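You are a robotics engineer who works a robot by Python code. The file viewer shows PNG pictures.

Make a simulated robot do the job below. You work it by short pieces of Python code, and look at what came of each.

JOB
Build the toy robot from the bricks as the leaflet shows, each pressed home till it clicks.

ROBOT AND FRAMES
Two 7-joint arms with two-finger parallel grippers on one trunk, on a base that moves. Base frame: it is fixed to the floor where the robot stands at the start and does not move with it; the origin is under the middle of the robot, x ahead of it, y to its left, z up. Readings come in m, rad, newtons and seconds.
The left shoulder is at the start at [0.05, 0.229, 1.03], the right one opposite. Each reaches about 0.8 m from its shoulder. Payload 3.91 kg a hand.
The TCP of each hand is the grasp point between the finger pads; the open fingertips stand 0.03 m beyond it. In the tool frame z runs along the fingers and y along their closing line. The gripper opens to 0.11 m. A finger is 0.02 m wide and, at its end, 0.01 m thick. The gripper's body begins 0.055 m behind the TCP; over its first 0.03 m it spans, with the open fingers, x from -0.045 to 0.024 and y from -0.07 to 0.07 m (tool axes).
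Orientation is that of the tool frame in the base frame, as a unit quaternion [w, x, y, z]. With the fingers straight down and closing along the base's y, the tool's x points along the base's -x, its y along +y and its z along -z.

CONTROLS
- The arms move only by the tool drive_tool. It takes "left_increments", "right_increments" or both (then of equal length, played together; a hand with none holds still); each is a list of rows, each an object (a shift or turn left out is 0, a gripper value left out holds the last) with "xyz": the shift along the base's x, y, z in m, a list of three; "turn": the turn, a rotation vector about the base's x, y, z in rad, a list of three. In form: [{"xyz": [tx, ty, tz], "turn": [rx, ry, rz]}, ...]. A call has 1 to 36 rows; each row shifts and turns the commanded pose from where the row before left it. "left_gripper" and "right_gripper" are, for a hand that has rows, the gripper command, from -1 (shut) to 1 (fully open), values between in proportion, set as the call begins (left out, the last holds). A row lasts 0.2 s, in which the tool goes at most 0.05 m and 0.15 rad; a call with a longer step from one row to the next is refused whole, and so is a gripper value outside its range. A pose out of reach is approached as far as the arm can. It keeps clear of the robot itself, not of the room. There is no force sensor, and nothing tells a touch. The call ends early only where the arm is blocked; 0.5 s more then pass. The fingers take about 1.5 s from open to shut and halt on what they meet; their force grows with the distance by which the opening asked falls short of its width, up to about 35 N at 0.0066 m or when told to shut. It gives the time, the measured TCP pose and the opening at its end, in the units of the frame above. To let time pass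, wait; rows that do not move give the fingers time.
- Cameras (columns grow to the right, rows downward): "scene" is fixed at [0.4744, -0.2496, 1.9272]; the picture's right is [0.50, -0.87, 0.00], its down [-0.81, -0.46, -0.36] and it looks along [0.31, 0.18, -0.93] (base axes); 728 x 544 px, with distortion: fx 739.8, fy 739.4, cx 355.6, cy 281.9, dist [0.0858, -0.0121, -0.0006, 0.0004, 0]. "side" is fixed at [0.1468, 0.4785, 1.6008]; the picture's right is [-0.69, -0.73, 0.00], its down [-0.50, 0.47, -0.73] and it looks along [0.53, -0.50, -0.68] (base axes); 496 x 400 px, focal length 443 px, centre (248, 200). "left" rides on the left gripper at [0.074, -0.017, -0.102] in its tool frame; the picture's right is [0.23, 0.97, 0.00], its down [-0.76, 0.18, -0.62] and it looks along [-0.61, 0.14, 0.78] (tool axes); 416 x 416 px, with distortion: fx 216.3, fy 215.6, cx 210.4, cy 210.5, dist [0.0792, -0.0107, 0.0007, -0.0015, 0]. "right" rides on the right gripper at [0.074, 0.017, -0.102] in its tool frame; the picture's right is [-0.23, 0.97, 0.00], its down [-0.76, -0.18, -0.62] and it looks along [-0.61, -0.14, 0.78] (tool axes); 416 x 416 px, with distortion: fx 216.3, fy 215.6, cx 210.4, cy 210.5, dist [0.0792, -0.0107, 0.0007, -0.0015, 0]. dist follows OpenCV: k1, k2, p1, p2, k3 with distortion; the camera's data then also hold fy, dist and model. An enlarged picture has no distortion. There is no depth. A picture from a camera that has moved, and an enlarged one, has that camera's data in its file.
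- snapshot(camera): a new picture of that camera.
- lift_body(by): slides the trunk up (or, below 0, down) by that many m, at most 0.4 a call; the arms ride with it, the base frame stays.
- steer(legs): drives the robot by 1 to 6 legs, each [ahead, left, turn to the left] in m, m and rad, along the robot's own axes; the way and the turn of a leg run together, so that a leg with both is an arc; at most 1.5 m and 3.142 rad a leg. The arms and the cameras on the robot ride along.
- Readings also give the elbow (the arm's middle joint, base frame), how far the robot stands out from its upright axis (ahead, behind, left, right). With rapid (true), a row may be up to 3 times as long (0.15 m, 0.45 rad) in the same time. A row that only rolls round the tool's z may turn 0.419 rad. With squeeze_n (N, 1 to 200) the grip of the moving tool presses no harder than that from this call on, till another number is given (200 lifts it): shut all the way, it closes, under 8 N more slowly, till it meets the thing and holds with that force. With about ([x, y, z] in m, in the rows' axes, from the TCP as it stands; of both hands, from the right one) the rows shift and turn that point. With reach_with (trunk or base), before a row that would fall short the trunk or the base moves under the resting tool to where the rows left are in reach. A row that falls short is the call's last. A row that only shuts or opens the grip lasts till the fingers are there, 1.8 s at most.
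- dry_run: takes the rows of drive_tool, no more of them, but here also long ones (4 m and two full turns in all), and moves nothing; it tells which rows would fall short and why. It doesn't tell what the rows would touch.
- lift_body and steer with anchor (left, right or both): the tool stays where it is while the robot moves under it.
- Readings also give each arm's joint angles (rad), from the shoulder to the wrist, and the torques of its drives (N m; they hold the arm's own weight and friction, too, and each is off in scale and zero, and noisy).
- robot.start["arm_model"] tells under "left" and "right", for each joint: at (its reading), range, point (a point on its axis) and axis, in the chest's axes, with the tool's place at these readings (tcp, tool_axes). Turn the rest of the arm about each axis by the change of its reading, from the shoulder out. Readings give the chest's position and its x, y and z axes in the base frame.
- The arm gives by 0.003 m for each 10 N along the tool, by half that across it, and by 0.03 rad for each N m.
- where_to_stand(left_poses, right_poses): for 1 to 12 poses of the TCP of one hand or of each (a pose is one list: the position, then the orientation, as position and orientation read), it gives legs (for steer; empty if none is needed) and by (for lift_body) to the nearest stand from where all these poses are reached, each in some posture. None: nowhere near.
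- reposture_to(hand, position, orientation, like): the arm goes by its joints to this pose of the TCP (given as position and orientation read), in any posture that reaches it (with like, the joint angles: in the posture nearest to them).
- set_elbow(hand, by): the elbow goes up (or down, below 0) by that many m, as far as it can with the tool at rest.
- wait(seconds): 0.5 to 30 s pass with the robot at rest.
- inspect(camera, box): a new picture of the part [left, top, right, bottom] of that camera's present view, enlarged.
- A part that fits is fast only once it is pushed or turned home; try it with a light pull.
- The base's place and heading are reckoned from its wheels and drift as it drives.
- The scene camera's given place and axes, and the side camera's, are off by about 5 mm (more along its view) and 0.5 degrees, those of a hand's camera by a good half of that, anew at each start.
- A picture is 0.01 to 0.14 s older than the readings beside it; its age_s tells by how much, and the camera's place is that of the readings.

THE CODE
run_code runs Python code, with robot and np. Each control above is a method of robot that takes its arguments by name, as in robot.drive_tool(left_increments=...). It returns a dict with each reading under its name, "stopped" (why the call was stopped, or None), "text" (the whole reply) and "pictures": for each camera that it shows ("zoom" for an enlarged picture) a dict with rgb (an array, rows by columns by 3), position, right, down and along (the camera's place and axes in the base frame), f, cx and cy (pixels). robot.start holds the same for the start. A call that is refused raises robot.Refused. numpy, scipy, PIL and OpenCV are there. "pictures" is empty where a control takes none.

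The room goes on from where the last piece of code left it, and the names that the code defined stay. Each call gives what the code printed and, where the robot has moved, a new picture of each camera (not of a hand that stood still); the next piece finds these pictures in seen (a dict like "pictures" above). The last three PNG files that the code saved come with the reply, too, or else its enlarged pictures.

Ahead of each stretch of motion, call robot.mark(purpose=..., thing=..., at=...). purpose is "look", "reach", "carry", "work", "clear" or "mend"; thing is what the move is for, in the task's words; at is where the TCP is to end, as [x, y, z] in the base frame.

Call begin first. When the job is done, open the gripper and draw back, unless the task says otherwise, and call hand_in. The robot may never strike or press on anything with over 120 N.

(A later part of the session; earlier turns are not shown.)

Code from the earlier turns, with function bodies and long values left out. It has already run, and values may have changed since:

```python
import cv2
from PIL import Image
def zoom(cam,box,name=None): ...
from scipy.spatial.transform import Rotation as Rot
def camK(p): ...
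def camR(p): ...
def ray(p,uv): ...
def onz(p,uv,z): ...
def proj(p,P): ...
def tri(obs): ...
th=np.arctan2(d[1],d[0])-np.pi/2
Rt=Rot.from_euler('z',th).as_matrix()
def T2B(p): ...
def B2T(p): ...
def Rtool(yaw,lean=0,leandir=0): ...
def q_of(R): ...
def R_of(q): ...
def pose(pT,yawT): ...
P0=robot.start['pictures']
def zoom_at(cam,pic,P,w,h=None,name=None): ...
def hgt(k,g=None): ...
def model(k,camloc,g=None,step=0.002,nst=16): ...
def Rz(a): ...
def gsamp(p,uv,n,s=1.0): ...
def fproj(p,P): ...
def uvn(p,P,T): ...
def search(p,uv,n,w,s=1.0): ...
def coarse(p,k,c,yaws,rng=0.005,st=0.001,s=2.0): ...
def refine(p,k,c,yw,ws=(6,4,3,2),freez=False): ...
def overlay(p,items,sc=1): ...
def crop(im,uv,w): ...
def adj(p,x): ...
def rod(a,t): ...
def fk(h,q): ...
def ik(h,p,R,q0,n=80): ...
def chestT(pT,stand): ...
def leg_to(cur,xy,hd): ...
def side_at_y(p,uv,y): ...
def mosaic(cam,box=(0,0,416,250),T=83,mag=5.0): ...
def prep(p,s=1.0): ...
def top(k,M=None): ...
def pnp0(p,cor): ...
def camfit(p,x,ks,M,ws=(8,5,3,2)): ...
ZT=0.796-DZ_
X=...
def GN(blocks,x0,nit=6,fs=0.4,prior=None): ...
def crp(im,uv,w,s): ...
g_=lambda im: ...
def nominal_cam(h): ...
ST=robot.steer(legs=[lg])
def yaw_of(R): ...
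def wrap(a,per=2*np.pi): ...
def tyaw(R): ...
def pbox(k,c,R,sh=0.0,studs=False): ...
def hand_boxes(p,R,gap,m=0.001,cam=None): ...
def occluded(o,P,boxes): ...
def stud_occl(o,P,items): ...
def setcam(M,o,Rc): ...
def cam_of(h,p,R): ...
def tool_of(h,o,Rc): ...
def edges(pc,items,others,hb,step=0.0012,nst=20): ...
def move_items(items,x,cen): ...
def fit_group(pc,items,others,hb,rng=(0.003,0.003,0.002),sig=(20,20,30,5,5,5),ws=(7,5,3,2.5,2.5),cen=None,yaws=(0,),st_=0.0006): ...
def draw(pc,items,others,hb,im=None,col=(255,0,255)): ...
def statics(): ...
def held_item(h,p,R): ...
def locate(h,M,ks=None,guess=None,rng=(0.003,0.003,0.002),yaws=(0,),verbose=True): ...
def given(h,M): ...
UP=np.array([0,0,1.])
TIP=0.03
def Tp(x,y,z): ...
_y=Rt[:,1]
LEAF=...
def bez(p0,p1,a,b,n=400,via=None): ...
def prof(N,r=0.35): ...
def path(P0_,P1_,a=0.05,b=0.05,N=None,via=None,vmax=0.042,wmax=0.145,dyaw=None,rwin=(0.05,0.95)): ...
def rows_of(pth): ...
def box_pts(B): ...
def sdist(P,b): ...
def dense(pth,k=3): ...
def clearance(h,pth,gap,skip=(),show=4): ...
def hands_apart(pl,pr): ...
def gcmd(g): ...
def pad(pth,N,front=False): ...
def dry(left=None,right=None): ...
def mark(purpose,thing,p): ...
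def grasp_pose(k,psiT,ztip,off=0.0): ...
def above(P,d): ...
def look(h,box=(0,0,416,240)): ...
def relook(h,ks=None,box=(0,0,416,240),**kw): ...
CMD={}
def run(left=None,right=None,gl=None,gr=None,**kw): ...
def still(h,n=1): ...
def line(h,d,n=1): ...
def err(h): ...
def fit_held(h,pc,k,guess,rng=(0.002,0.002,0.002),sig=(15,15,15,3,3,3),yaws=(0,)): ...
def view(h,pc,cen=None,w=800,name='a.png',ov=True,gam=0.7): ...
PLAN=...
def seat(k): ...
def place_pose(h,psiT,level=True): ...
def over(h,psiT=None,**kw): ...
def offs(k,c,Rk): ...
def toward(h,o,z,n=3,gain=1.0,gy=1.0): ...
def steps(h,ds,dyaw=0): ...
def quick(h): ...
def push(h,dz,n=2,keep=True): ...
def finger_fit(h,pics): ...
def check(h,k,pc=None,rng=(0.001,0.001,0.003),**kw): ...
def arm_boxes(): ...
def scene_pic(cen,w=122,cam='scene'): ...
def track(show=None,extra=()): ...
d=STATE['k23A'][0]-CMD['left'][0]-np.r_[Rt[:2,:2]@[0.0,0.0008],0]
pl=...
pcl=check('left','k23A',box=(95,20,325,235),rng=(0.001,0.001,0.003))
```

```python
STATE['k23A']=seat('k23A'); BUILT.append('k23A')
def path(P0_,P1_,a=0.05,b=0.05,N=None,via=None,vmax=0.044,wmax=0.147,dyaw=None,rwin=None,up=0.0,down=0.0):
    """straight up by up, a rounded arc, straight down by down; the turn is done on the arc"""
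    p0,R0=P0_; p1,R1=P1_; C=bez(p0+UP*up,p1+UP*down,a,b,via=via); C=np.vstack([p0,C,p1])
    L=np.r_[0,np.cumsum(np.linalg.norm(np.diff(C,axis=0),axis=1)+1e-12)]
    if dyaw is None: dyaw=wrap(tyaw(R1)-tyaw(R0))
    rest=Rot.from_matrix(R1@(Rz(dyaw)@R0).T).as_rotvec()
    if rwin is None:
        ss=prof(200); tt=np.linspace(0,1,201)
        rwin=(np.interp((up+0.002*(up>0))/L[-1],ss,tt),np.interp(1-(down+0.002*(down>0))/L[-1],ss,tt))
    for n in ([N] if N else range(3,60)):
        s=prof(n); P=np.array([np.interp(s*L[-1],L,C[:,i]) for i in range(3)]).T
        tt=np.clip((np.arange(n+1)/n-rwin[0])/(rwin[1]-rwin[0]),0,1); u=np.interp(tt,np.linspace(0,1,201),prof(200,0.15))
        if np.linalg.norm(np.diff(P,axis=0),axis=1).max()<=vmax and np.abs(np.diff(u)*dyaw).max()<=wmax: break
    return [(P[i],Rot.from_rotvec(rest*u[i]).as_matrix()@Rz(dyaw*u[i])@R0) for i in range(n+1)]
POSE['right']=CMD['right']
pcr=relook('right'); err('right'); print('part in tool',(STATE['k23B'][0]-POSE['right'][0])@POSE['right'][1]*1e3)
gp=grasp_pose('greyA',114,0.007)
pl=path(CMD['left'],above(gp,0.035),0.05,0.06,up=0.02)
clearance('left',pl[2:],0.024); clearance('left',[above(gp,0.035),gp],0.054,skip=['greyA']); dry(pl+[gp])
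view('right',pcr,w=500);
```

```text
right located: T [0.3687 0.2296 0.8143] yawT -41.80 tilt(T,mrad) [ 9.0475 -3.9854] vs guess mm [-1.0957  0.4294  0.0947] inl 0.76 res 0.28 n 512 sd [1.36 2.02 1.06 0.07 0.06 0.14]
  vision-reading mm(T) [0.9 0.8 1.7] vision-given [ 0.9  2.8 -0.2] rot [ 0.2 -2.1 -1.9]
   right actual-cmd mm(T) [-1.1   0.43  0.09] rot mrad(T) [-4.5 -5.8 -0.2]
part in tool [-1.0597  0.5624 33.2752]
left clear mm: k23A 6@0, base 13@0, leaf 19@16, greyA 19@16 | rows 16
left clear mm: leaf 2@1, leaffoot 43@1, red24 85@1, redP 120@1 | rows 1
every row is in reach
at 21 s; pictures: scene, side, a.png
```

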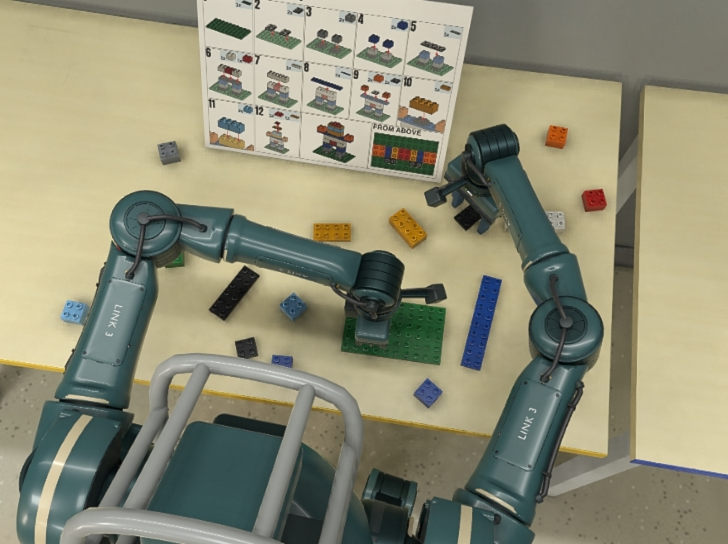

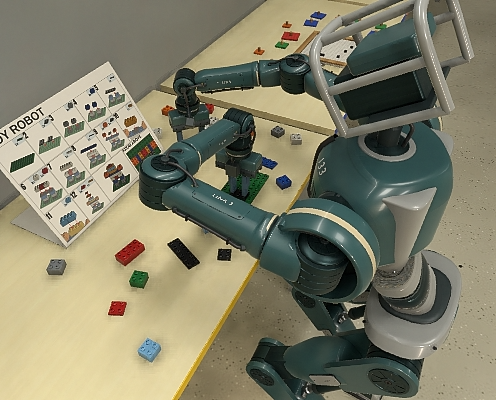

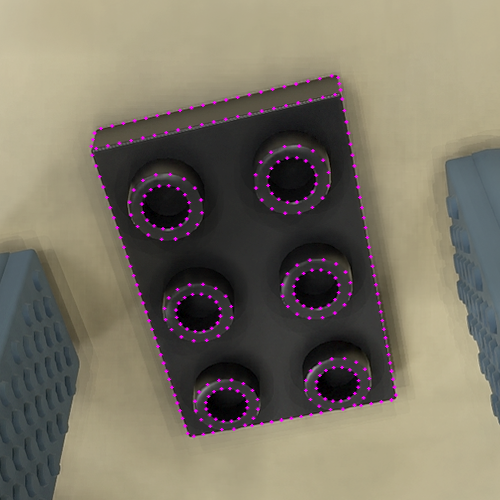

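```python
gp=grasp_pose('greyA',24,0.007)
pl=path(CMD['left'],above(gp,0.035),0.05,0.06,up=0.02)
clearance('left',pl[2:],0.024); clearance('left',[above(gp,0.035),gp],0.054,skip=['greyA'])
import io,contextlib
def qpred(h,P,q0=None):
    c0=np.array(ST['chest position']); Rc=np.array(ST['chest axes']).T
    q,e_=ik(h,(P[0]-c0)@Rc,Rc.T@P[1],q0 if q0 is not None else ST[h+'_joint angles']); print(h,'q',q.round(2),'miss %.4f'%e_); return q
qpred('left',gp); dry(pl+[gp])
```

```text
left clear mm: k23A 6@0, leaf 9@16, base 13@0, greyA 19@16 | rows 16
left clear mm: leaf 3@0, leaffoot 12@1, red24 107@1, green22 132@1 | rows 1
left q [ 1.6   0.62 -1.76  0.78 -1.43  1.47 -2.47] miss 0.0001
every row is in reach
at 21 s; pictures: scene, side
```

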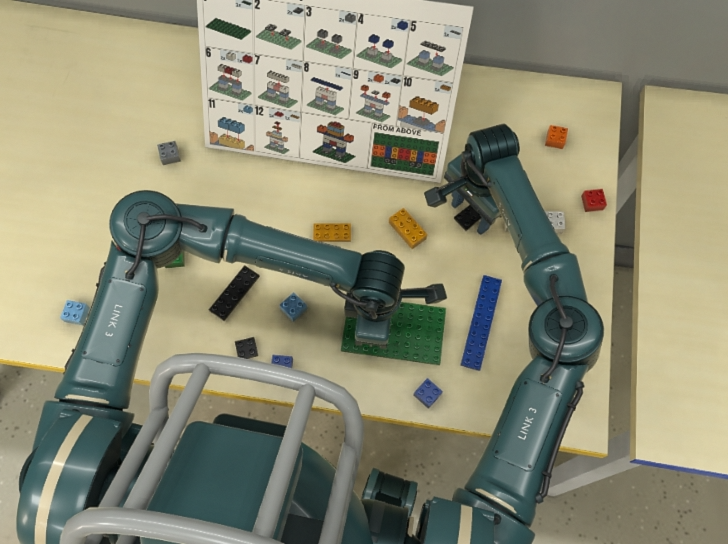

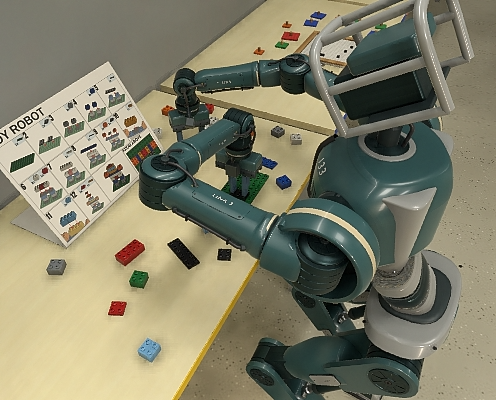

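```python
L1=scene_pic(Tp(0.44,0.72,0.82),122); L2=scene_pic(Tp(0.47,0.72,0.86),100,'side'); L3=scene_pic(Tp(0.46,0.27,0.85),122); 
def boxdraw(pc,B,im,col=(255,0,255)):
    for c,R,e_ in B:
        V=np.array([(x,y,z) for x in (-1,1) for y in (-1,1) for z in (-1,1)]); uv=fproj(pc,c+(V*e_)@R.T)
        for i in range(8):
            for j in range(i):
                if np.abs(V[i]-V[j]).sum()==2: cv2.line(im,tuple(np.round(uv[i]).astype(int).tolist()),tuple(np.round(uv[j]).astype(int).tolist()),col,1,cv2.LINE_AA)
    return im
Image.fromarray(boxdraw(L1,LEAF,L1['rgb'].copy())).save('a.png'); Image.fromarray(boxdraw(L2,LEAF,L2['rgb'].copy())).save('b.png')
L4=scene_pic(CMD['left'][0]+UP*0.07,110,'side')
Image.fromarray(cv2.resize(boxdraw(L4,hand_boxes(*POSE['left'],GAP['left'],0,'left')[6:],L4['rgb'].copy()),None,fx=1.5,fy=1.5)).save('c.png')
```

```text
at 21 s; pictures: a.png, b.png, c.png
```

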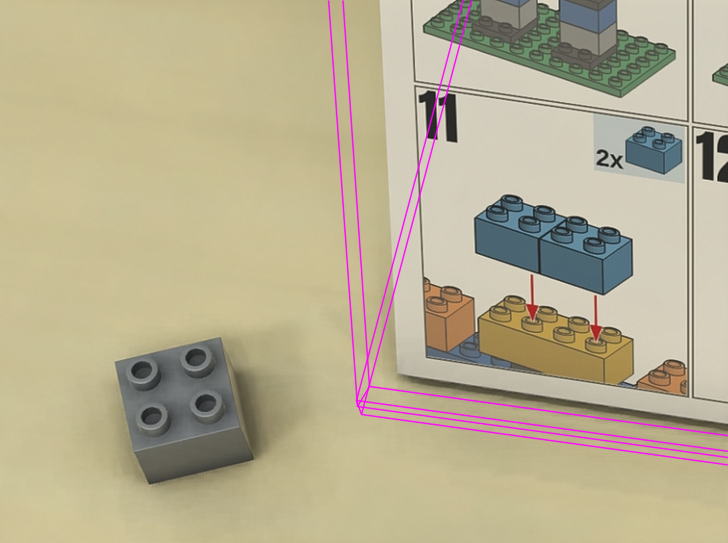

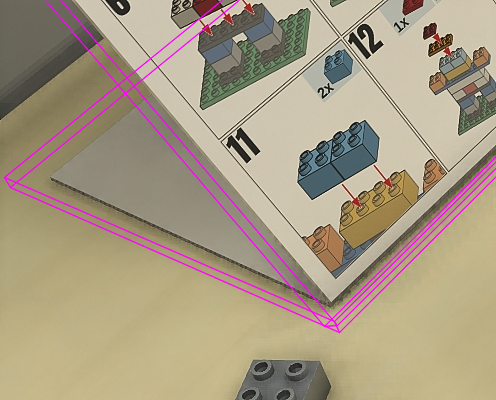

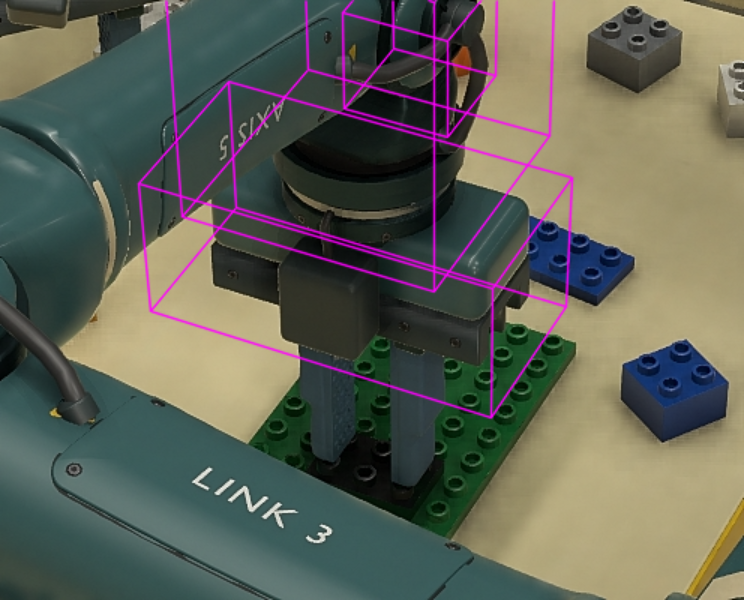

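```python
Xc,er=tri([(L1,(398,374)),(L2,(331,302))]); print(B2T(Xc),er)
sc_,sd_=adj(P0['scene'],X['scene']),adj(P0['side'],X['side'])
for a,b in [((473,7),(108,61)),((441,182),(165,151))]:
    Xc,er=tri([(sc_,a),(sd_,b)]); print(B2T(Xc),er)
def hand_boxes(p,R,gap,m=0.001,cam=None):
    B=[]
    for s in (1,-1):
        B.append(((0,s*(gap/2+0.005),0.015),(0.010+m,0.005+m,0.015+m)))
        B.append(((0,s*(gap/2+0.009),-0.024),(0.012+m,0.009+m,0.033)))
        B.append(((0,s*(gap/2+0.008),-0.06),(0.018,0.010,0.012)))
    B.append(((0,0,-0.085),(0.025+m,0.063+m,0.03+m)))
    B.append(((-0.033,0,-0.085),(0.013+m,0.022,0.028+m)))
    if cam: B.append(((0.08,-0.017 if cam=='left' else 0.017,-0.112),(0.02,0.02,0.02))); B.append(((0,0,-0.17),(0.047,0.047,0.06)))
    return [(p+R@np.array(c),R,np.array(e_)) for c,e_ in B]
```

```text
[0.4317 0.7063 0.7859] [0.0001 0.0001]
[0.5748 0.2851 1.0466] [0.0003 0.0003]
[0.4275 0.2864 0.7892] [0.002 0.002]
at 21 s; pictures: none, as the robot has not moved
```

```python
_a=Tp(0.4325,0.4955,0.784); _b=Tp(0.579,0.4955,1.046); _u=(_b-_a)/np.linalg.norm(_b-_a)
LEAF=[((_a+_b)/2,np.array([np.cross(_y,_u),_y,_u]).T,np.array([0.004,0.212,0.152])),(Tp(0.53,0.4955,ZT+.002),Rt,np.array([0.10,0.212,0.003]))]
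res={}
for ps in (24,114):
    gp=grasp_pose('greyA',ps,0.007); pl=path(CMD['left'],above(gp,0.03),0.04,0.06,up=0.02)
    clearance('left',pl[2:],0.024); res[ps]=clearance('left',[above(gp,0.03),gp],0.054,skip=['greyA'])
ps=114 if res[114]>0.012 else 24
assert res[ps]>0.012
gpL=grasp_pose('greyA',ps,0.007); pl=path(CMD['left'],above(gpL,0.03),0.04,0.06,up=0.02)
mark('reach','grey 2x2 brick (left leg)',pl[-1][0]); run(pl,still('right',1),gr=0)
r=track('b.png')
pcr=relook('right',ks=[k for k in statics() if k!='k23B']); err('right')
c,Rk=fit_held('right',pcr,'k23B',STATE['k23B']); view('right',pcr,w=560);
```

```text
left clear mm: k23A 6@0, base 12@0, greyA 14@16, leaf 35@16 | rows 16
left clear mm: leaf 20@1, leaffoot 24@1, red24 110@1, green22 135@1 | rows 1
left clear mm: k23A 6@0, base 12@0, greyA 14@16, leaf 29@16 | rows 16
left clear mm: leaf 14@1, leaffoot 56@1, red24 85@1, redP 128@1 | rows 1
left read-aim mm(T) [-0.6 -0.1 -2. ] rot mrad(T) [0. 0. 2.] gap 23.7 q [1.648, 0.621, -1.751, 0.785, -1.431, 1.52, -0.902] tq [14.99, -0.87, 3.81, -0.45, 0.0, -0.1, -0.03]
right read-aim mm(T) [-1.9 -2.3 -1.7] rot mrad(T) [-5.  4. -2.] gap 30.6 q [1.613, 0.293, -1.812, 0.827, -1.389, 1.433, -1.979] tq [21.25, 0.56, 3.19, -0.17, 0.03, 0.04, -0.13]
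t 25.7 stopped None chest z 1.0322
model moved mm(T) [-0.08  0.59] deg -0.03 inl 0.77 n 1716 sd [0.77 0.04 0.04]
right located: T [0.3697 0.2286 0.8141] yawT -41.83 tilt(T,mrad) [ 7.6596 -5.7154] vs guess mm [-0.1341 -0.5108 -0.1144] inl 0.74 res 0.13 n 97 sd [ 8.   12.43  5.99  0.24  1.31  1.4 ]
  vision-reading mm(T) [1.8 1.8 1.6] vision-given [-0.4  2.4  0.5] rot [-4.3 -7.7 -2.1]
   right actual-cmd mm(T) [-0.13 -0.51 -0.11] rot mrad(T) [-6.2 -4.4 -0.8]
  held k23B in tool mm [ 0.16  0.04 32.44] tilt in tool mrad [-4.9 -0.2] yaw off 0.12 moved mm [-0.12 -0.66 -0.61] inl 0.77 n 346 sd [7.39 5.54 2.86 0.16 0.14 0.3 ]
at 26 s; pictures: scene, right, left, side, b.png, a.png
```

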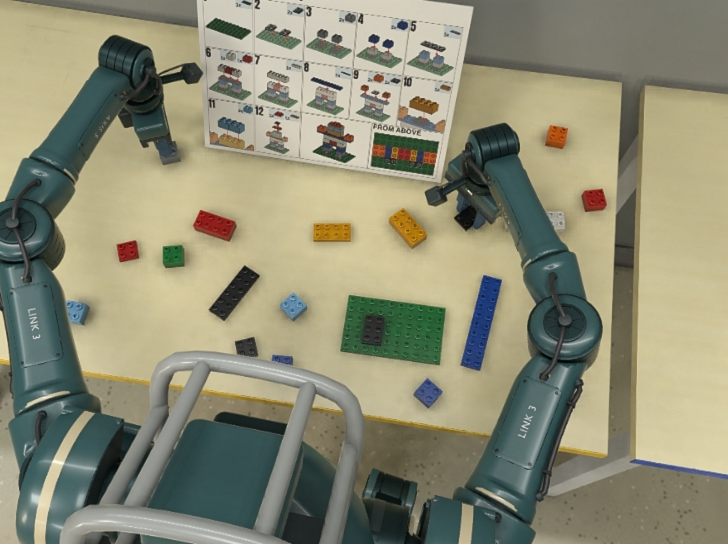

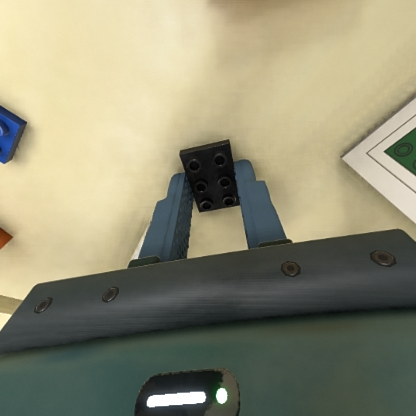

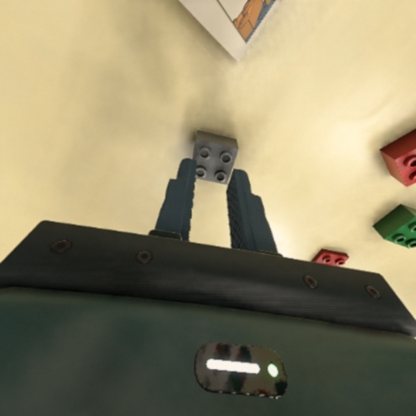

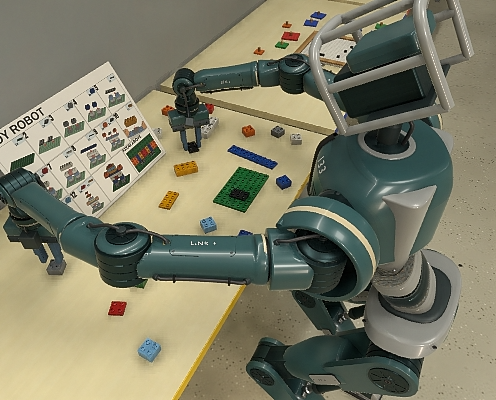

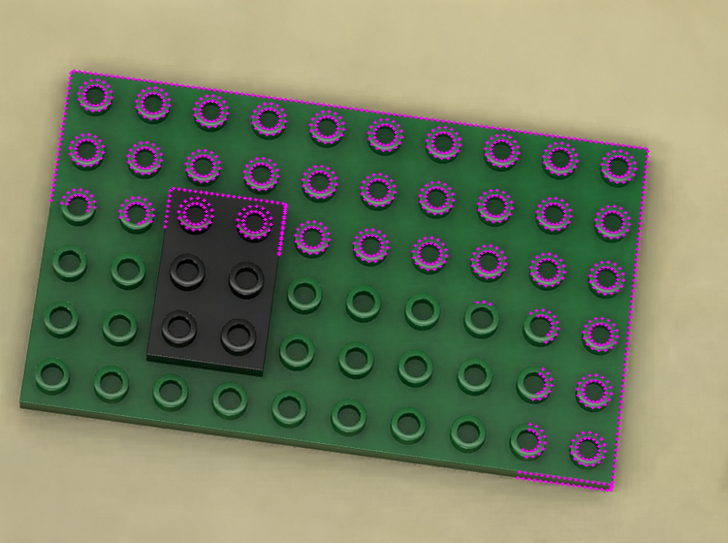

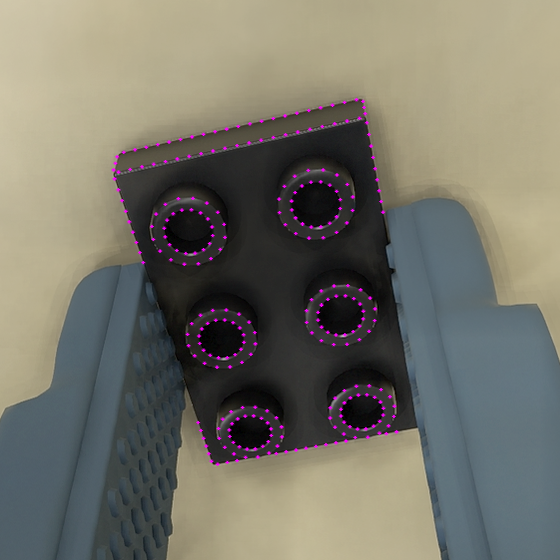

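```python
def arm_boxes():
    B=[]; c0=np.array(ST['chest position']); Rc=np.array(ST['chest axes']).T
    for h in ('left','right'):
        _,_,pts,_=fk(h,ST[h+'_joint angles']); pts=pts@Rc.T+c0
        for a,b in ((pts[1],pts[3]),(pts[3],pts[5])):
            u=(b-a)/np.linalg.norm(b-a); v=np.cross(u,UP); v/=np.linalg.norm(v)
            B.append(((a+b)/2,np.array([u,v,np.cross(u,v)]).T,np.array([np.linalg.norm(b-a)/2+0.04,0.048,0.045])))
        B+=hand_boxes(*CMD[h],GAP[h],0.003,h)
    B.append((c0+Rc@np.array([0.03,0,0.22]),Rc,np.array([0.15,0.11,0.06])))
    return B
def soft(pth,tail=(0.0035,0.0018,0.0007)):
    """end a downward path with a slow last few mm"""
    pe,Re=pth[-1]; D=np.cumsum(tail[::-1])[::-1]
    keep=[P for P in pth if np.linalg.norm(P[0]-pe)>D[0]+0.003]
    return keep+[(pe+UP*d,Re) for d in D]+[pth[-1]]
def carry_path(h,psi,hover=0.0062,a=0.05,b=0.05,up=0.004,down=0.008,**kw):
    tp=place_pose(h,psi); return soft(path(CMD[h],above(tp,hover),a,b,up=up,down=down,**kw))
pr=carry_path('right',0,a=0.06,b=0.05)
pl=pad(path(CMD['left'],gpL,0,0,N=5),7,front=True)
clearance('right',pr,GAP['right']); clearance('left',pl,0.052,skip=['greyA'])
print([round(np.linalg.norm(r['xyz'])*1e3,1) for r in rows_of(pr)])
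mark('carry','black 2x3 plate (right foot)',pr[-1][0]); run(pl,pr,gl=0.052)
pcr,o=over('right'); view('right',pcr,w=700);
pcl=relook('left'); err('left'); print('part in tool',(STATE['greyA'][0]-POSE['left'][0])@POSE['left'][1]*1e3)
```

```text
right clear mm: base 2@12, k23A 23@10, w26 28@0, yB 35@3 | rows 12
left clear mm: leaf 14@7, leaffoot 56@7, red24 86@7, redP 129@7 | rows 7
[np.float64(4.8), np.float64(19.6), np.float64(34.4), np.float64(40.6), np.float64(40.9), np.float64(40.9), np.float64(40.6), np.float64(34.3), np.float64(18.0), np.float64(3.5), np.float64(1.8), np.float64(0.7)]
left read-aim mm(T) [ 0.2 -0.6 -1.6] rot mrad(T) [ 0. -0.  2.] gap 51.9 q [1.6, 0.618, -1.751, 0.778, -1.436, 1.473, -0.904] tq [16.01, -0.48, 3.37, -1.01, -0.02, -0.01, 0.0]
right read-aim mm(T) [ 0.3 -3.5 -0.9] rot mrad(T) [-5. -3.  0.] gap 30.6 q [1.742, 0.661, -1.815, 2.037, -1.515, 1.389, -1.887] tq [15.18, 0.35, 4.81, 0.52, 0.09, 0.15, -0.11]
t 28.4 stopped None chest z 1.0292
right located: T [0.1421 0.2986 0.8255] yawT 0.74 tilt(T,mrad) [ 2.2354 -0.9569] vs guess mm [ 0.9541 -0.5239 -0.5249] inl 0.78 res 0.31 n 2236 sd [0.8  0.92 0.4  0.02 0.03 0.04]
  vision-reading mm(T) [0.7 3.  0.4] vision-given [0.2 1.  0.1] rot [-2.   0.1 -0.9]
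   right actual-cmd mm(T) [ 0.95 -0.52 -0.52] rot mrad(T) [-1.  -2.2 -0.3]
  held k23B in tool mm [ 0.06  0.04 32.56] tilt in tool mrad [-6.2  0.2] yaw off 0.09 moved mm [-0.1   0.    0.11] inl 0.77 n 346 sd [8.18 6.32 3.31 0.22 0.09 0.33]
  >> k23B off seat mm [ 1.12 -0.56  5.56] yaw 0.01 tilt mrad [3.9 1.2]
left located: T [0.4072 0.7652 0.8175] yawT 114.70 tilt(T,mrad) [-3.2324  3.2907] vs guess mm [-0.0842  0.9808 -0.4873] inl 0.71 res 0.28 n 341 sd [3.53 2.84 1.83 0.14 0.08 0.27]
  vision-reading mm(T) [-0.3  1.6  1.1] vision-given [-0.2  0.8  0.3] rot [-0.8 -6.5 -3.9]
   left actual-cmd mm(T) [-0.08  0.98 -0.49] rot mrad(T) [3.3 3.2 4.4]
part in tool [ 1.0847  0.2763 36.5088]
at 28 s; pictures: scene, right, left, side, a.png
```

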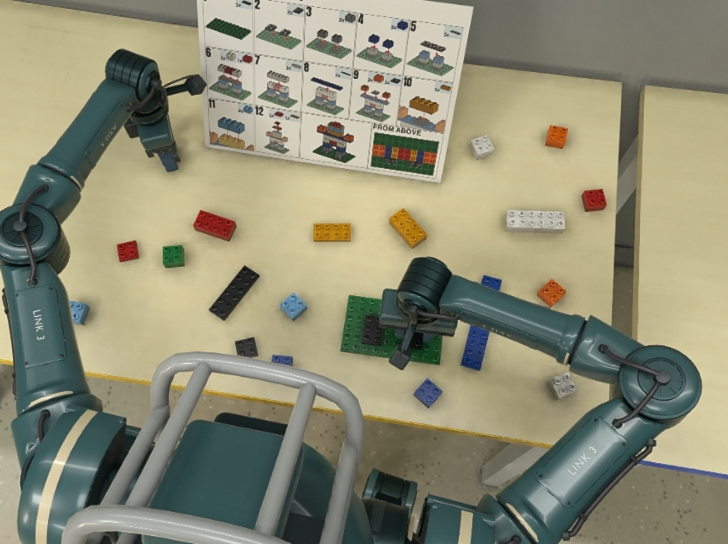

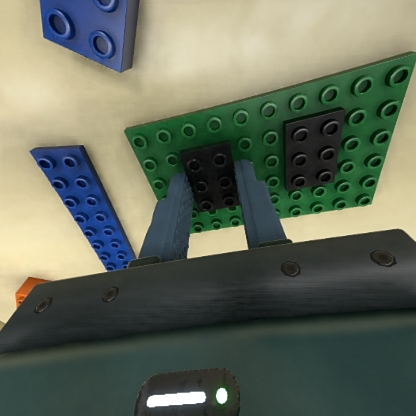

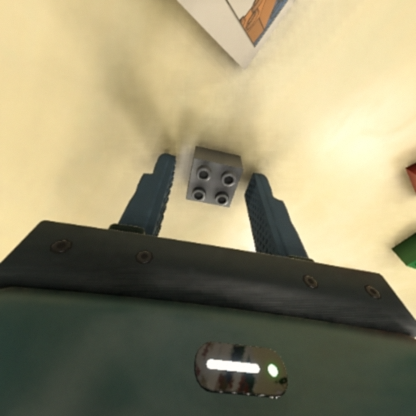

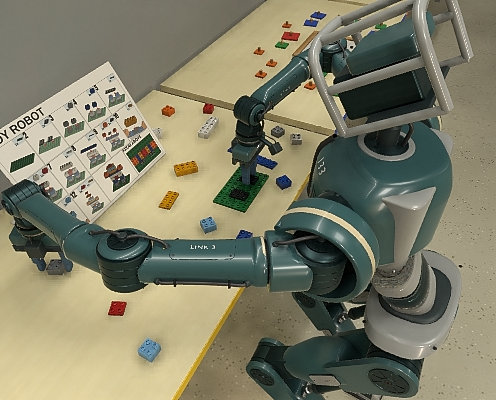

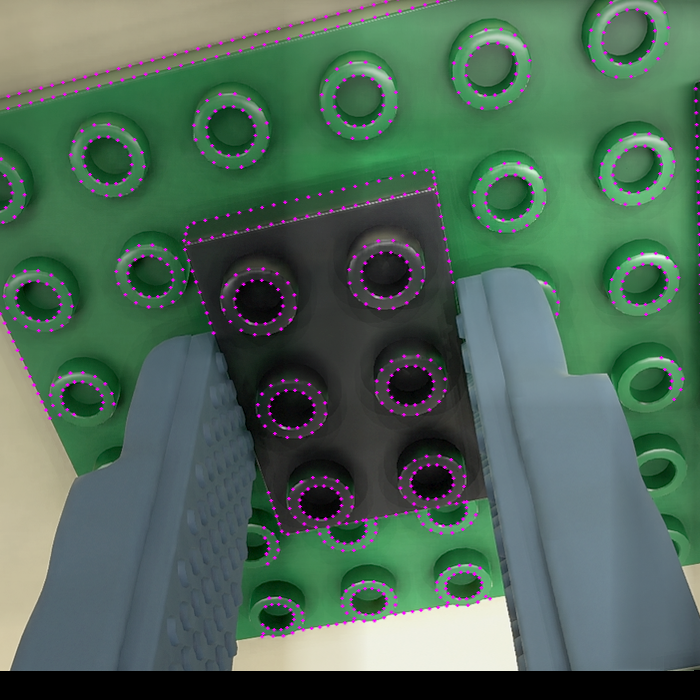

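```python
def audit(h,pc,ks=None,ref=('base',)):
    """each built part against its seat, in a picture already taken"""
    p,R=POSE[h]; hb=hand_boxes(p,R,GAP[h]); al=[(j,*STATE[j]) for j in statics()]+held_item(h,p,R)
    r=fit_group(pc,[it for it in al if it[0] in ref],[it for it in al if it[0] not in ref],hb,rng=None,ws=(3,2.5))
    if r is None: print('no ref'); return
    al=move_items(al,r['x'],r['cen']); Rb=STATE['base'][1]
    for k in ks or BUILT:
        if k in ref: continue
        it=[i for i in al if i[0]==k]
        q=fit_group(pc,it,[i for i in al if i[0]!=k],hb,rng=(0.0001,0.0001,0.0035),sig=(15,15,3,.15,.15,5),cen=it[0][1],st_=0.0003,ws=(4,3,2.5))
        if q and q['n']>40: print('   %-7s'%k,'dxyz mm',(q['x'][3:]@Rb*1e3).round(2),'rot mrad',(q['x'][:3]@Rb*1e3).round(0),'inl %.2f n %d sdz %.2f'%(q['inl'],q['n'],q['sd'][5]))
audit('right',pcr)
def set_on(h,o,gain=0.85,zend=0.0008):
    d,dy=o; dz=d[2]-zend
    return steps(h,[(-d[0]*gain,-d[1]*gain,-0.0003),(0,0,-(dz-0.0003)*0.3),(0,0,-(dz-0.0003)*0.35),(0,0,-(dz-0.0003)*0.35)],dyaw=-dy)
pr=set_on('right',o)
mark('work','black 2x3 plate (right foot)',pr[-1][0]); run(still('left'),pr,gl=0)
POSE['right']=(POSE['right'][0]+UP*0.002,POSE['right'][1])
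pcr,o=over('right'); view('right',pcr,w=640);
```

```text
k23A    dxyz mm [ 0.04 -0.05  0.05] rot mrad [-5.  0. -0.] inl 0.77 n 439 sdz 0.17
left read-aim mm(T) [ 0.1 -0.7 -1.3] rot mrad(T) [0. 0. 2.] gap 30.4 q [1.6, 0.618, -1.751, 0.78, -1.436, 1.473, -0.904] tq [15.6, -0.43, 3.93, -0.77, -0.06, -0.07, -0.02]
right read-aim mm(T) [ 0.4 -0.8  1.5] rot mrad(T) [-5. -5.  0.] gap 30.6 q [1.737, 0.658, -1.817, 2.04, -1.524, 1.384, -1.878] tq [12.33, -0.28, 3.68, 0.16, -0.01, -0.17, -0.19]
t 29.4 stopped None chest z 1.0293
right located: T [0.141  0.2992 0.8233] yawT 0.72 tilt(T,mrad) [ 3.643  -1.2518] vs guess mm [ 0.8506 -0.406   0.0002] inl 0.78 res 0.33 n 2233 sd [0.79 0.92 0.4  0.02 0.03 0.04]
  vision-reading mm(T) [0.4 0.4 0.5] vision-given [-0.3  0.3  1.3] rot [-1.   1.4 -2. ]
   right actual-cmd mm(T) [ 0.85 -0.41  2.  ] rot mrad(T) [-1.3 -3.6 -0.3]
  held k23B in tool mm [ 0.11  0.06 32.49] tilt in tool mrad [-7.2 -0.7] yaw off 0.06 moved mm [ 0.05  0.03 -0.07] inl 0.80 n 346 sd [7.65 6.19 3.01 0.22 0.08 0.33]
  >> k23B off seat mm [0.06 0.05 3.39] yaw 0.03 tilt mrad [3.6 0.6]
at 29 s; pictures: scene, left, side, a.png
```

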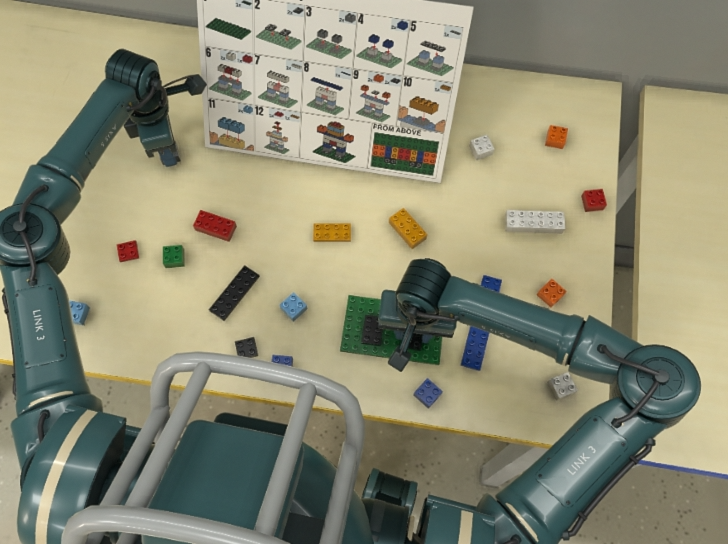

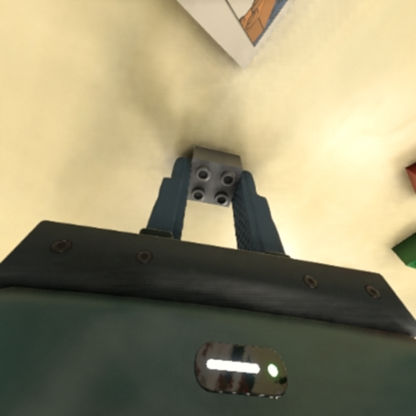

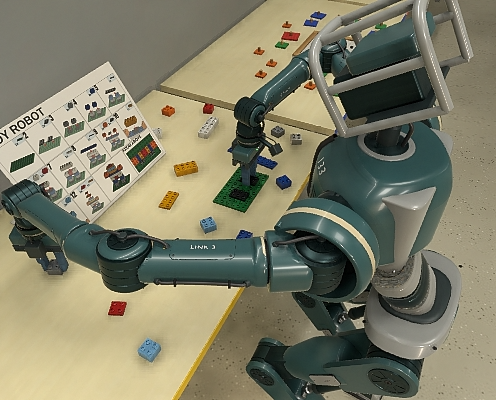

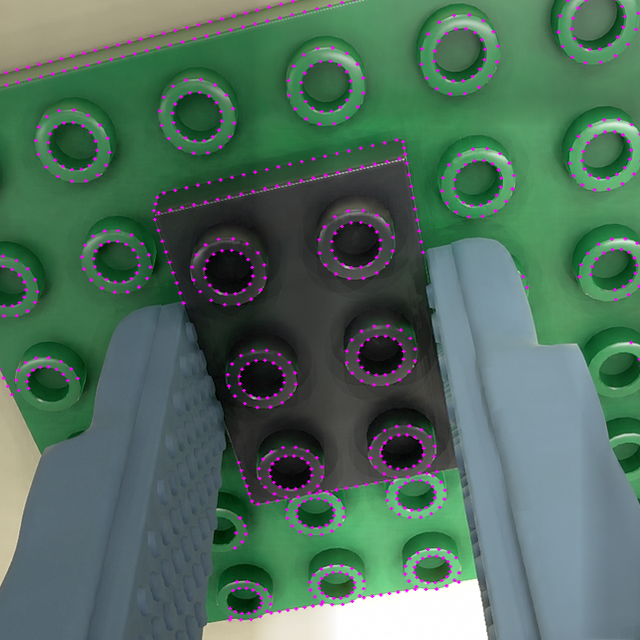

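```python
mark('work','black 2x3 plate (right foot)',seat('k23B')[0]+UP*0.046)
run(right=steps('right',[(0,0,-0.0025),(0,0,-0.0025),(0,0,0),(0,0,0.003),(0,0,0.0037)]))
run(right=steps('right',[(0,0,0),(0,0,0.004),(0,0,0.005),(0,0,0.002)]),gr=0.040)
STATE['k23B']=(seat('k23B')[0]+UP*0.0027,seat('k23B')[1]); HELD['right']=None
r=track(extra=['k23B'])
pcr=check('right','k23B'); view('right',pcr,w=640);
```

```text
right read-aim mm(T) [-0.4 -0.7 -1.9] rot mrad(T) [ -2. -10.  -1.] gap 30.6 q [1.742, 0.658, -1.831, 2.044, -1.527, 1.372, -1.874] tq [14.13, -0.24, 4.2, 0.31, 0.22, 0.19, -0.15]
t 30.9 stopped None chest z 1.0307
right read-aim mm(T) [-1.5 -1.3 -1.7] rot mrad(T) [-4.  1. -4.] gap 39.7 q [1.759, 0.66, -1.813, 2.042, -1.496, 1.395, -1.881] tq [14.6, 0.9, 4.63, 0.77, 0.03, 0.06, -0.1]
t 32.4 stopped None chest z 1.0307
model moved mm(T) [-0.56  0.87] deg -0.03 inl 0.78 n 1580 sd [0.75 0.04 0.04]
right located: T [0.1398 0.2998 0.8334] yawT 0.74 tilt(T,mrad) [-1.0128 -1.1624] vs guess mm [-0.3499  0.1717 -0.6122] inl 0.78 res 0.29 n 2254 sd [0.86 0.98 0.42 0.02 0.03 0.05]
  vision-reading mm(T) [1.2 1.5 1.1] vision-given [0.4 0.9 0.5] rot [-3.3  1.6 -2.2]
   right actual-cmd mm(T) [-0.35  0.17 -0.61] rot mrad(T) [-1.2  1.  -0.1]
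  inl 0.80 n 400 sd [8.01 6.75 2.83 0.21 0.08 0.34] tips over part bottom mm 13.21
  >> k23B off seat mm [0.13 0.06 2.77] yaw 0.06 tilt mrad [ 5.5 -0.7]
at 32 s; pictures: scene, right, side, a.png
```

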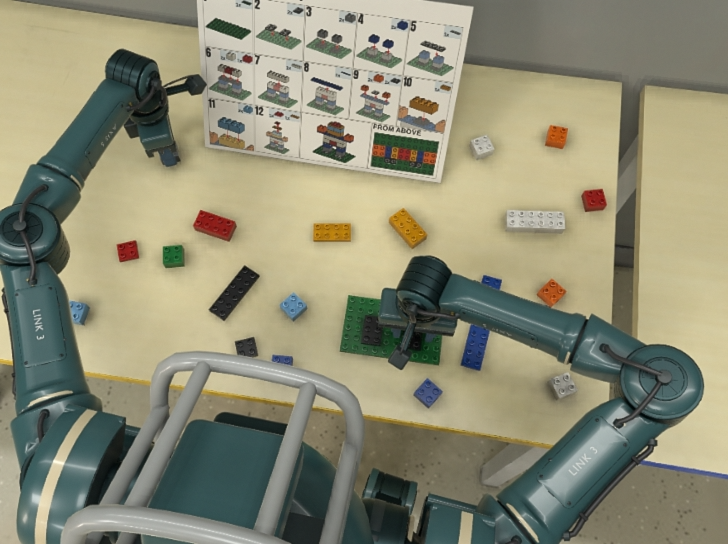

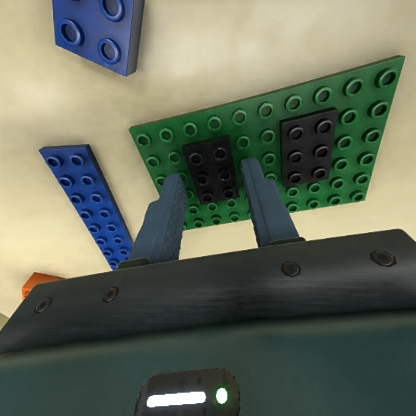

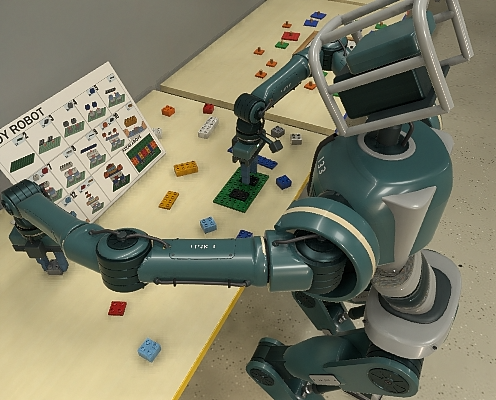

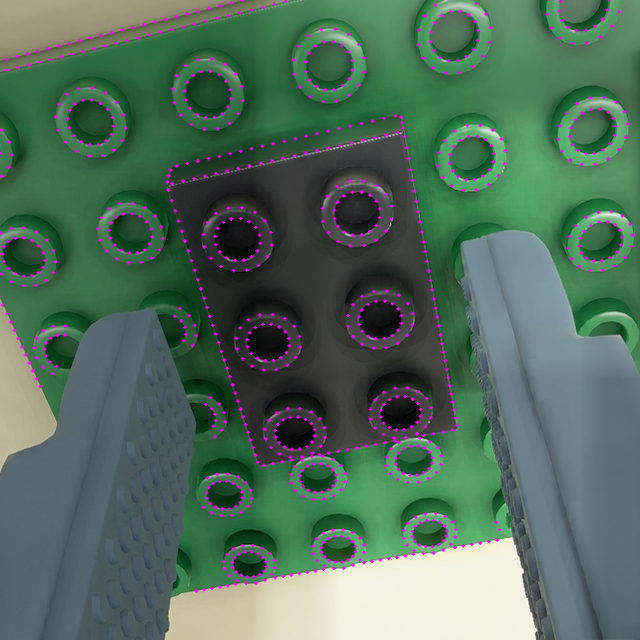

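```python
d=STATE['k23B'][0]-POSE['right'][0]
pr=steps('right',[(d[0]/2,d[1]/2,0),(d[0]/2,d[1]/2,0),(0,0,-0.0025),(0,0,-0.004),(0,0,-0.0045),(0,0,-0.004),(0,0,-0.0023)])
mark('work','black 2x3 plate (right foot)',seat('k23B')[0]+UP*0.040); run(right=pr,gr=0.008)
POSE['right']=(POSE['right'][0]+UP*0.011,POSE['right'][1]); STATE['k23B']=seat('k23B')
pcr=check('right','k23B'); view('right',pcr,w=640); print('tips over seat',(POSE['right'][0][2]-TIP-seat('k23B')[0][2])*1e3)
pcl=relook('left',ks=[k for k in statics() if k!='greyA']); err('left')
c,Rk=fit_held('left',pcl,'greyA',STATE['greyA'])
```

```text
right read-aim mm(T) [-1.1 -1.2  9.5] rot mrad(T) [-1. -8. -2.] gap 7.5 q [1.742, 0.656, -1.817, 2.037, -1.517, 1.384, -1.88] tq [3.52, -0.11, -0.72, -0.22, -0.51, -0.76, -0.12]
t 34.4 stopped None chest z 1.0316
right located: T [0.1404 0.3009 0.8279] yawT 0.77 tilt(T,mrad) [5.0243 0.465 ] vs guess mm [-0.4789  0.9347  0.1698] inl 0.79 res 0.31 n 2299 sd [0.79 1.03 0.41 0.02 0.03 0.04]
  vision-reading mm(T) [0.6 2.2 1.7] vision-given [0.9 2.2 1.5] rot [-1.7  1.1 -2.3]
   right actual-cmd mm(T) [-0.48  0.93 11.17] rot mrad(T) [ 0.5 -5.   0.5]
  inl 0.76 n 176 sd [14.51 12.79  6.37  0.25  0.16  0.64] tips over part bottom mm 10.97
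  >> k23B off seat mm [ 0.18 -0.04 -0.52] yaw -0.00 tilt mrad [7.5 2.1]
tips over seat 10.453260905397777
Traceback (most recent call last):
  File "code46", line 7, in <module>
    pcl=relook('left',ks=[k for k in statics() if k!='greyA']); err('left')
  File "code26", line 9, in relook
    M=look(h,box); p,R,pc=locate(h,M,ks,**kw); POSE[h]=(p,R); LOG.append(dict(h=h,pc={k:v for k,v in pc.items() if not k.startswith('_h')},rd=ST,given=given(h,M),pose=(p,R)))
                          ~~~~~~^^^^^^^^^^^^^
  File "code23", line 95, in locate
    Rr=Rot.from_rotvec(r['x'][:3]).as_matrix(); o2=r['cen']+Rr.T@(o-r['cen']-r['x'][3:]); Rc2=Rr.T@Rc
                       ~^^^^^
TypeError: 'NoneType' object is not subscriptable
at 34 s; pictures: scene, right, side, a.png
```

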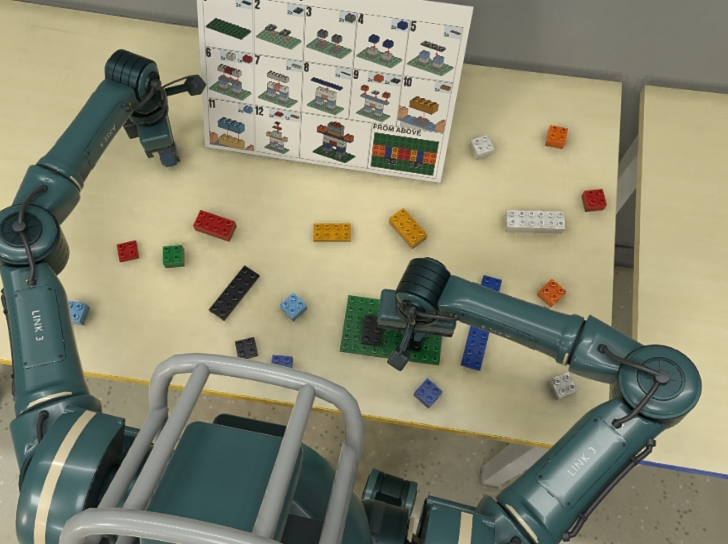

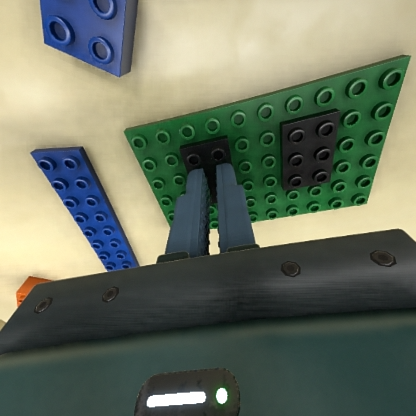

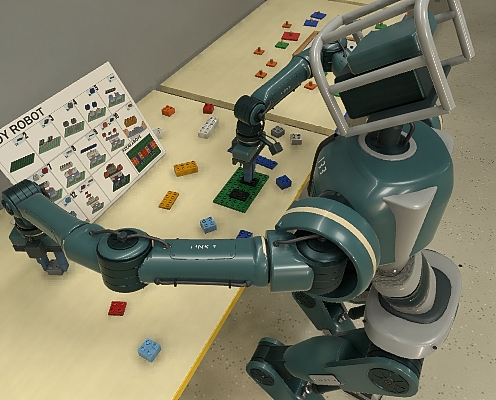

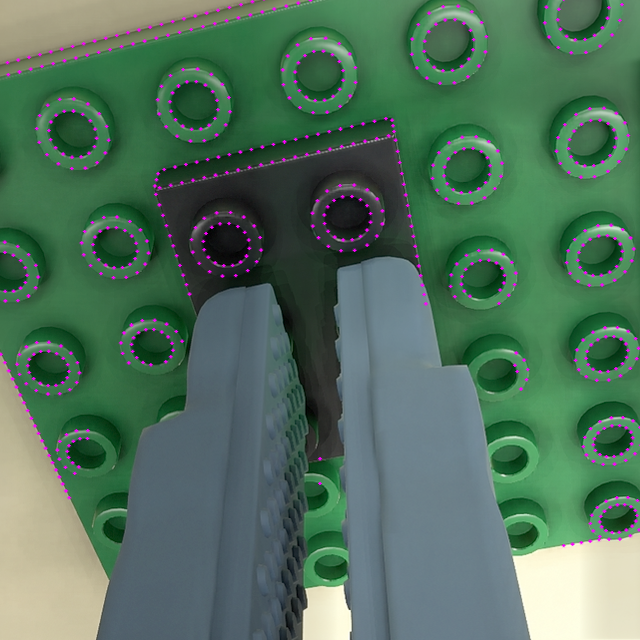

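```python
STATE['k23B']=seat('k23B'); BUILT.append('k23B')
def grip_look(h,k):
    """pose of the part just gripped, in the hand"""
    M=look(h,(135,110,290,230)); POSE[h]=CMD[h]; prep(M,1.0); prep(M,2.5); pc=setcam(M,*cam_of(h,*POSE[h]))
    p,R=POSE[h]; c,Rk=STATE[k]; c=c-R[:,1]*((c-p)@R[:,1]); Rk=Rz(wrap(tyaw(R)-yaw_of(Rk),np.pi/2))@Rk
    fit_held(h,pc,k,(c,Rk),rng=(0.002,0.002,0.002)); return pc
pcl=grip_look('left','greyA')
gpR=grasp_pose('greyB',-16,0.007)
pr=path(CMD['right'],above(gpR,0.03),0.04,0.05,up=0.02)
pl=carry_path('left',90,a=0.06,b=0.05,up=0.006)
N=max(len(pl),len(pr))-1
clearance('left',pl,GAP['left']); clearance('right',pr[2:],0.008); hands_apart(pad(pl,N),pad(pr,N))
```

```text
held greyA in tool mm [ 1.05 -0.15 36.53] tilt in tool mrad [-1.9  4.2] yaw off 0.03 moved mm [ 1.05 -0.15 -0.47] inl 0.59 n 257 sd [7.75 8.02 5.85 0.33 0.23 0.45]
left clear mm: k23A 2@19, base 9@19, leaf 14@0, red24 31@6 | rows 19
right clear mm: greyB 14@8, k23B 21@0, base 27@0, whiteB 38@8 | rows 8
hands apart mm 150
at 34 s; pictures: 631_zoom.png, 632_zoom.png, 633_zoom.png
```

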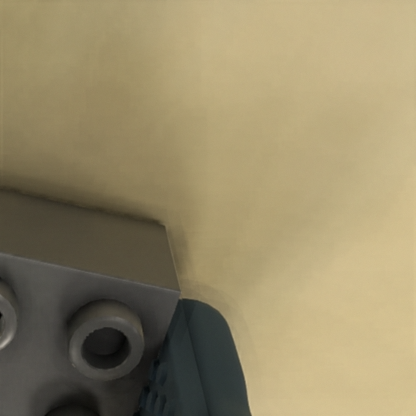

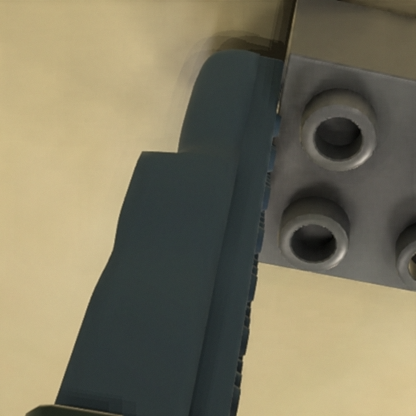

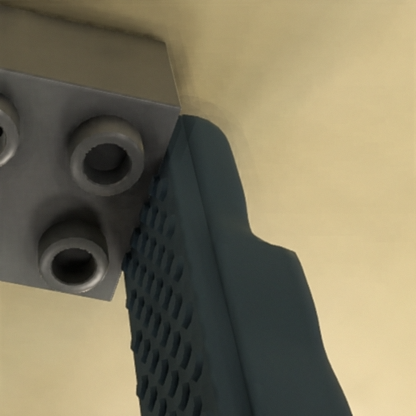

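```python
mark('carry','grey 2x2 brick (left leg)',pl[-1][0]); run(pl,pr)
r=track()
pcl,o=over('left'); view('left',pcl,w=700); audit('left',pcl)
```

```text
left read-aim mm(T) [-0.1 -0.7 -0.5] rot mrad(T) [ 2.  1. -7.] gap 30.4 q [1.702, 0.106, -1.723, 1.663, -1.452, 1.424, 0.058] tq [12.66, -0.1, 5.22, -0.67, -0.11, -0.07, 0.02]
right read-aim mm(T) [-1.1 -0.4 -0. ] rot mrad(T) [ 3. -3. -4.] gap 7.5 q [1.812, 1.237, -1.838, 1.829, -1.503, 1.511, -2.361] tq [11.45, -1.46, 4.73, 0.46, 0.03, 0.08, -0.14]
t 38.5 stopped None chest z 1.0315
model moved mm(T) [-0.11 -0.58] deg 0.02 inl 0.76 n 1927 sd [0.7  0.04 0.04]
left located: T [0.1478 0.3656 0.8366] yawT 90.40 tilt(T,mrad) [-3.1126 -0.0349] vs guess mm [0.2431 0.4206 0.0384] inl 0.66 res 0.34 n 1802 sd [1.41 1.81 0.53 0.03 0.02 0.07]
  vision-reading mm(T) [0.4 1.1 0.6] vision-given [ 1.4  1.3 -0.6] rot [-2.2  1.  -1. ]
   left actual-cmd mm(T) [0.24 0.42 0.04] rot mrad(T) [-0.   3.1 -4.2]
  held greyA in tool mm [ 1.22 -0.2  36.18] tilt in tool mrad [2.3 7. ] yaw off 0.15 moved mm [ 0.18 -0.05 -0.34] inl 0.78 n 259 sd [5.05 7.79 5.28 0.21 0.17 0.33]
  >> greyA off seat mm [0.31 0.82 6.58] yaw -0.38 tilt mrad [-3.9 -2.2]
   k23A    dxyz mm [ 0.04  0.01 -0.13] rot mrad [-8. -2.  0.] inl 0.84 n 140 sdz 0.39
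   k23B    dxyz mm [0.01 0.02 0.26] rot mrad [ 2. -4.  0.] inl 0.50 n 372 sdz 0.23
at 39 s; pictures: scene, right, left, side, a.png
```

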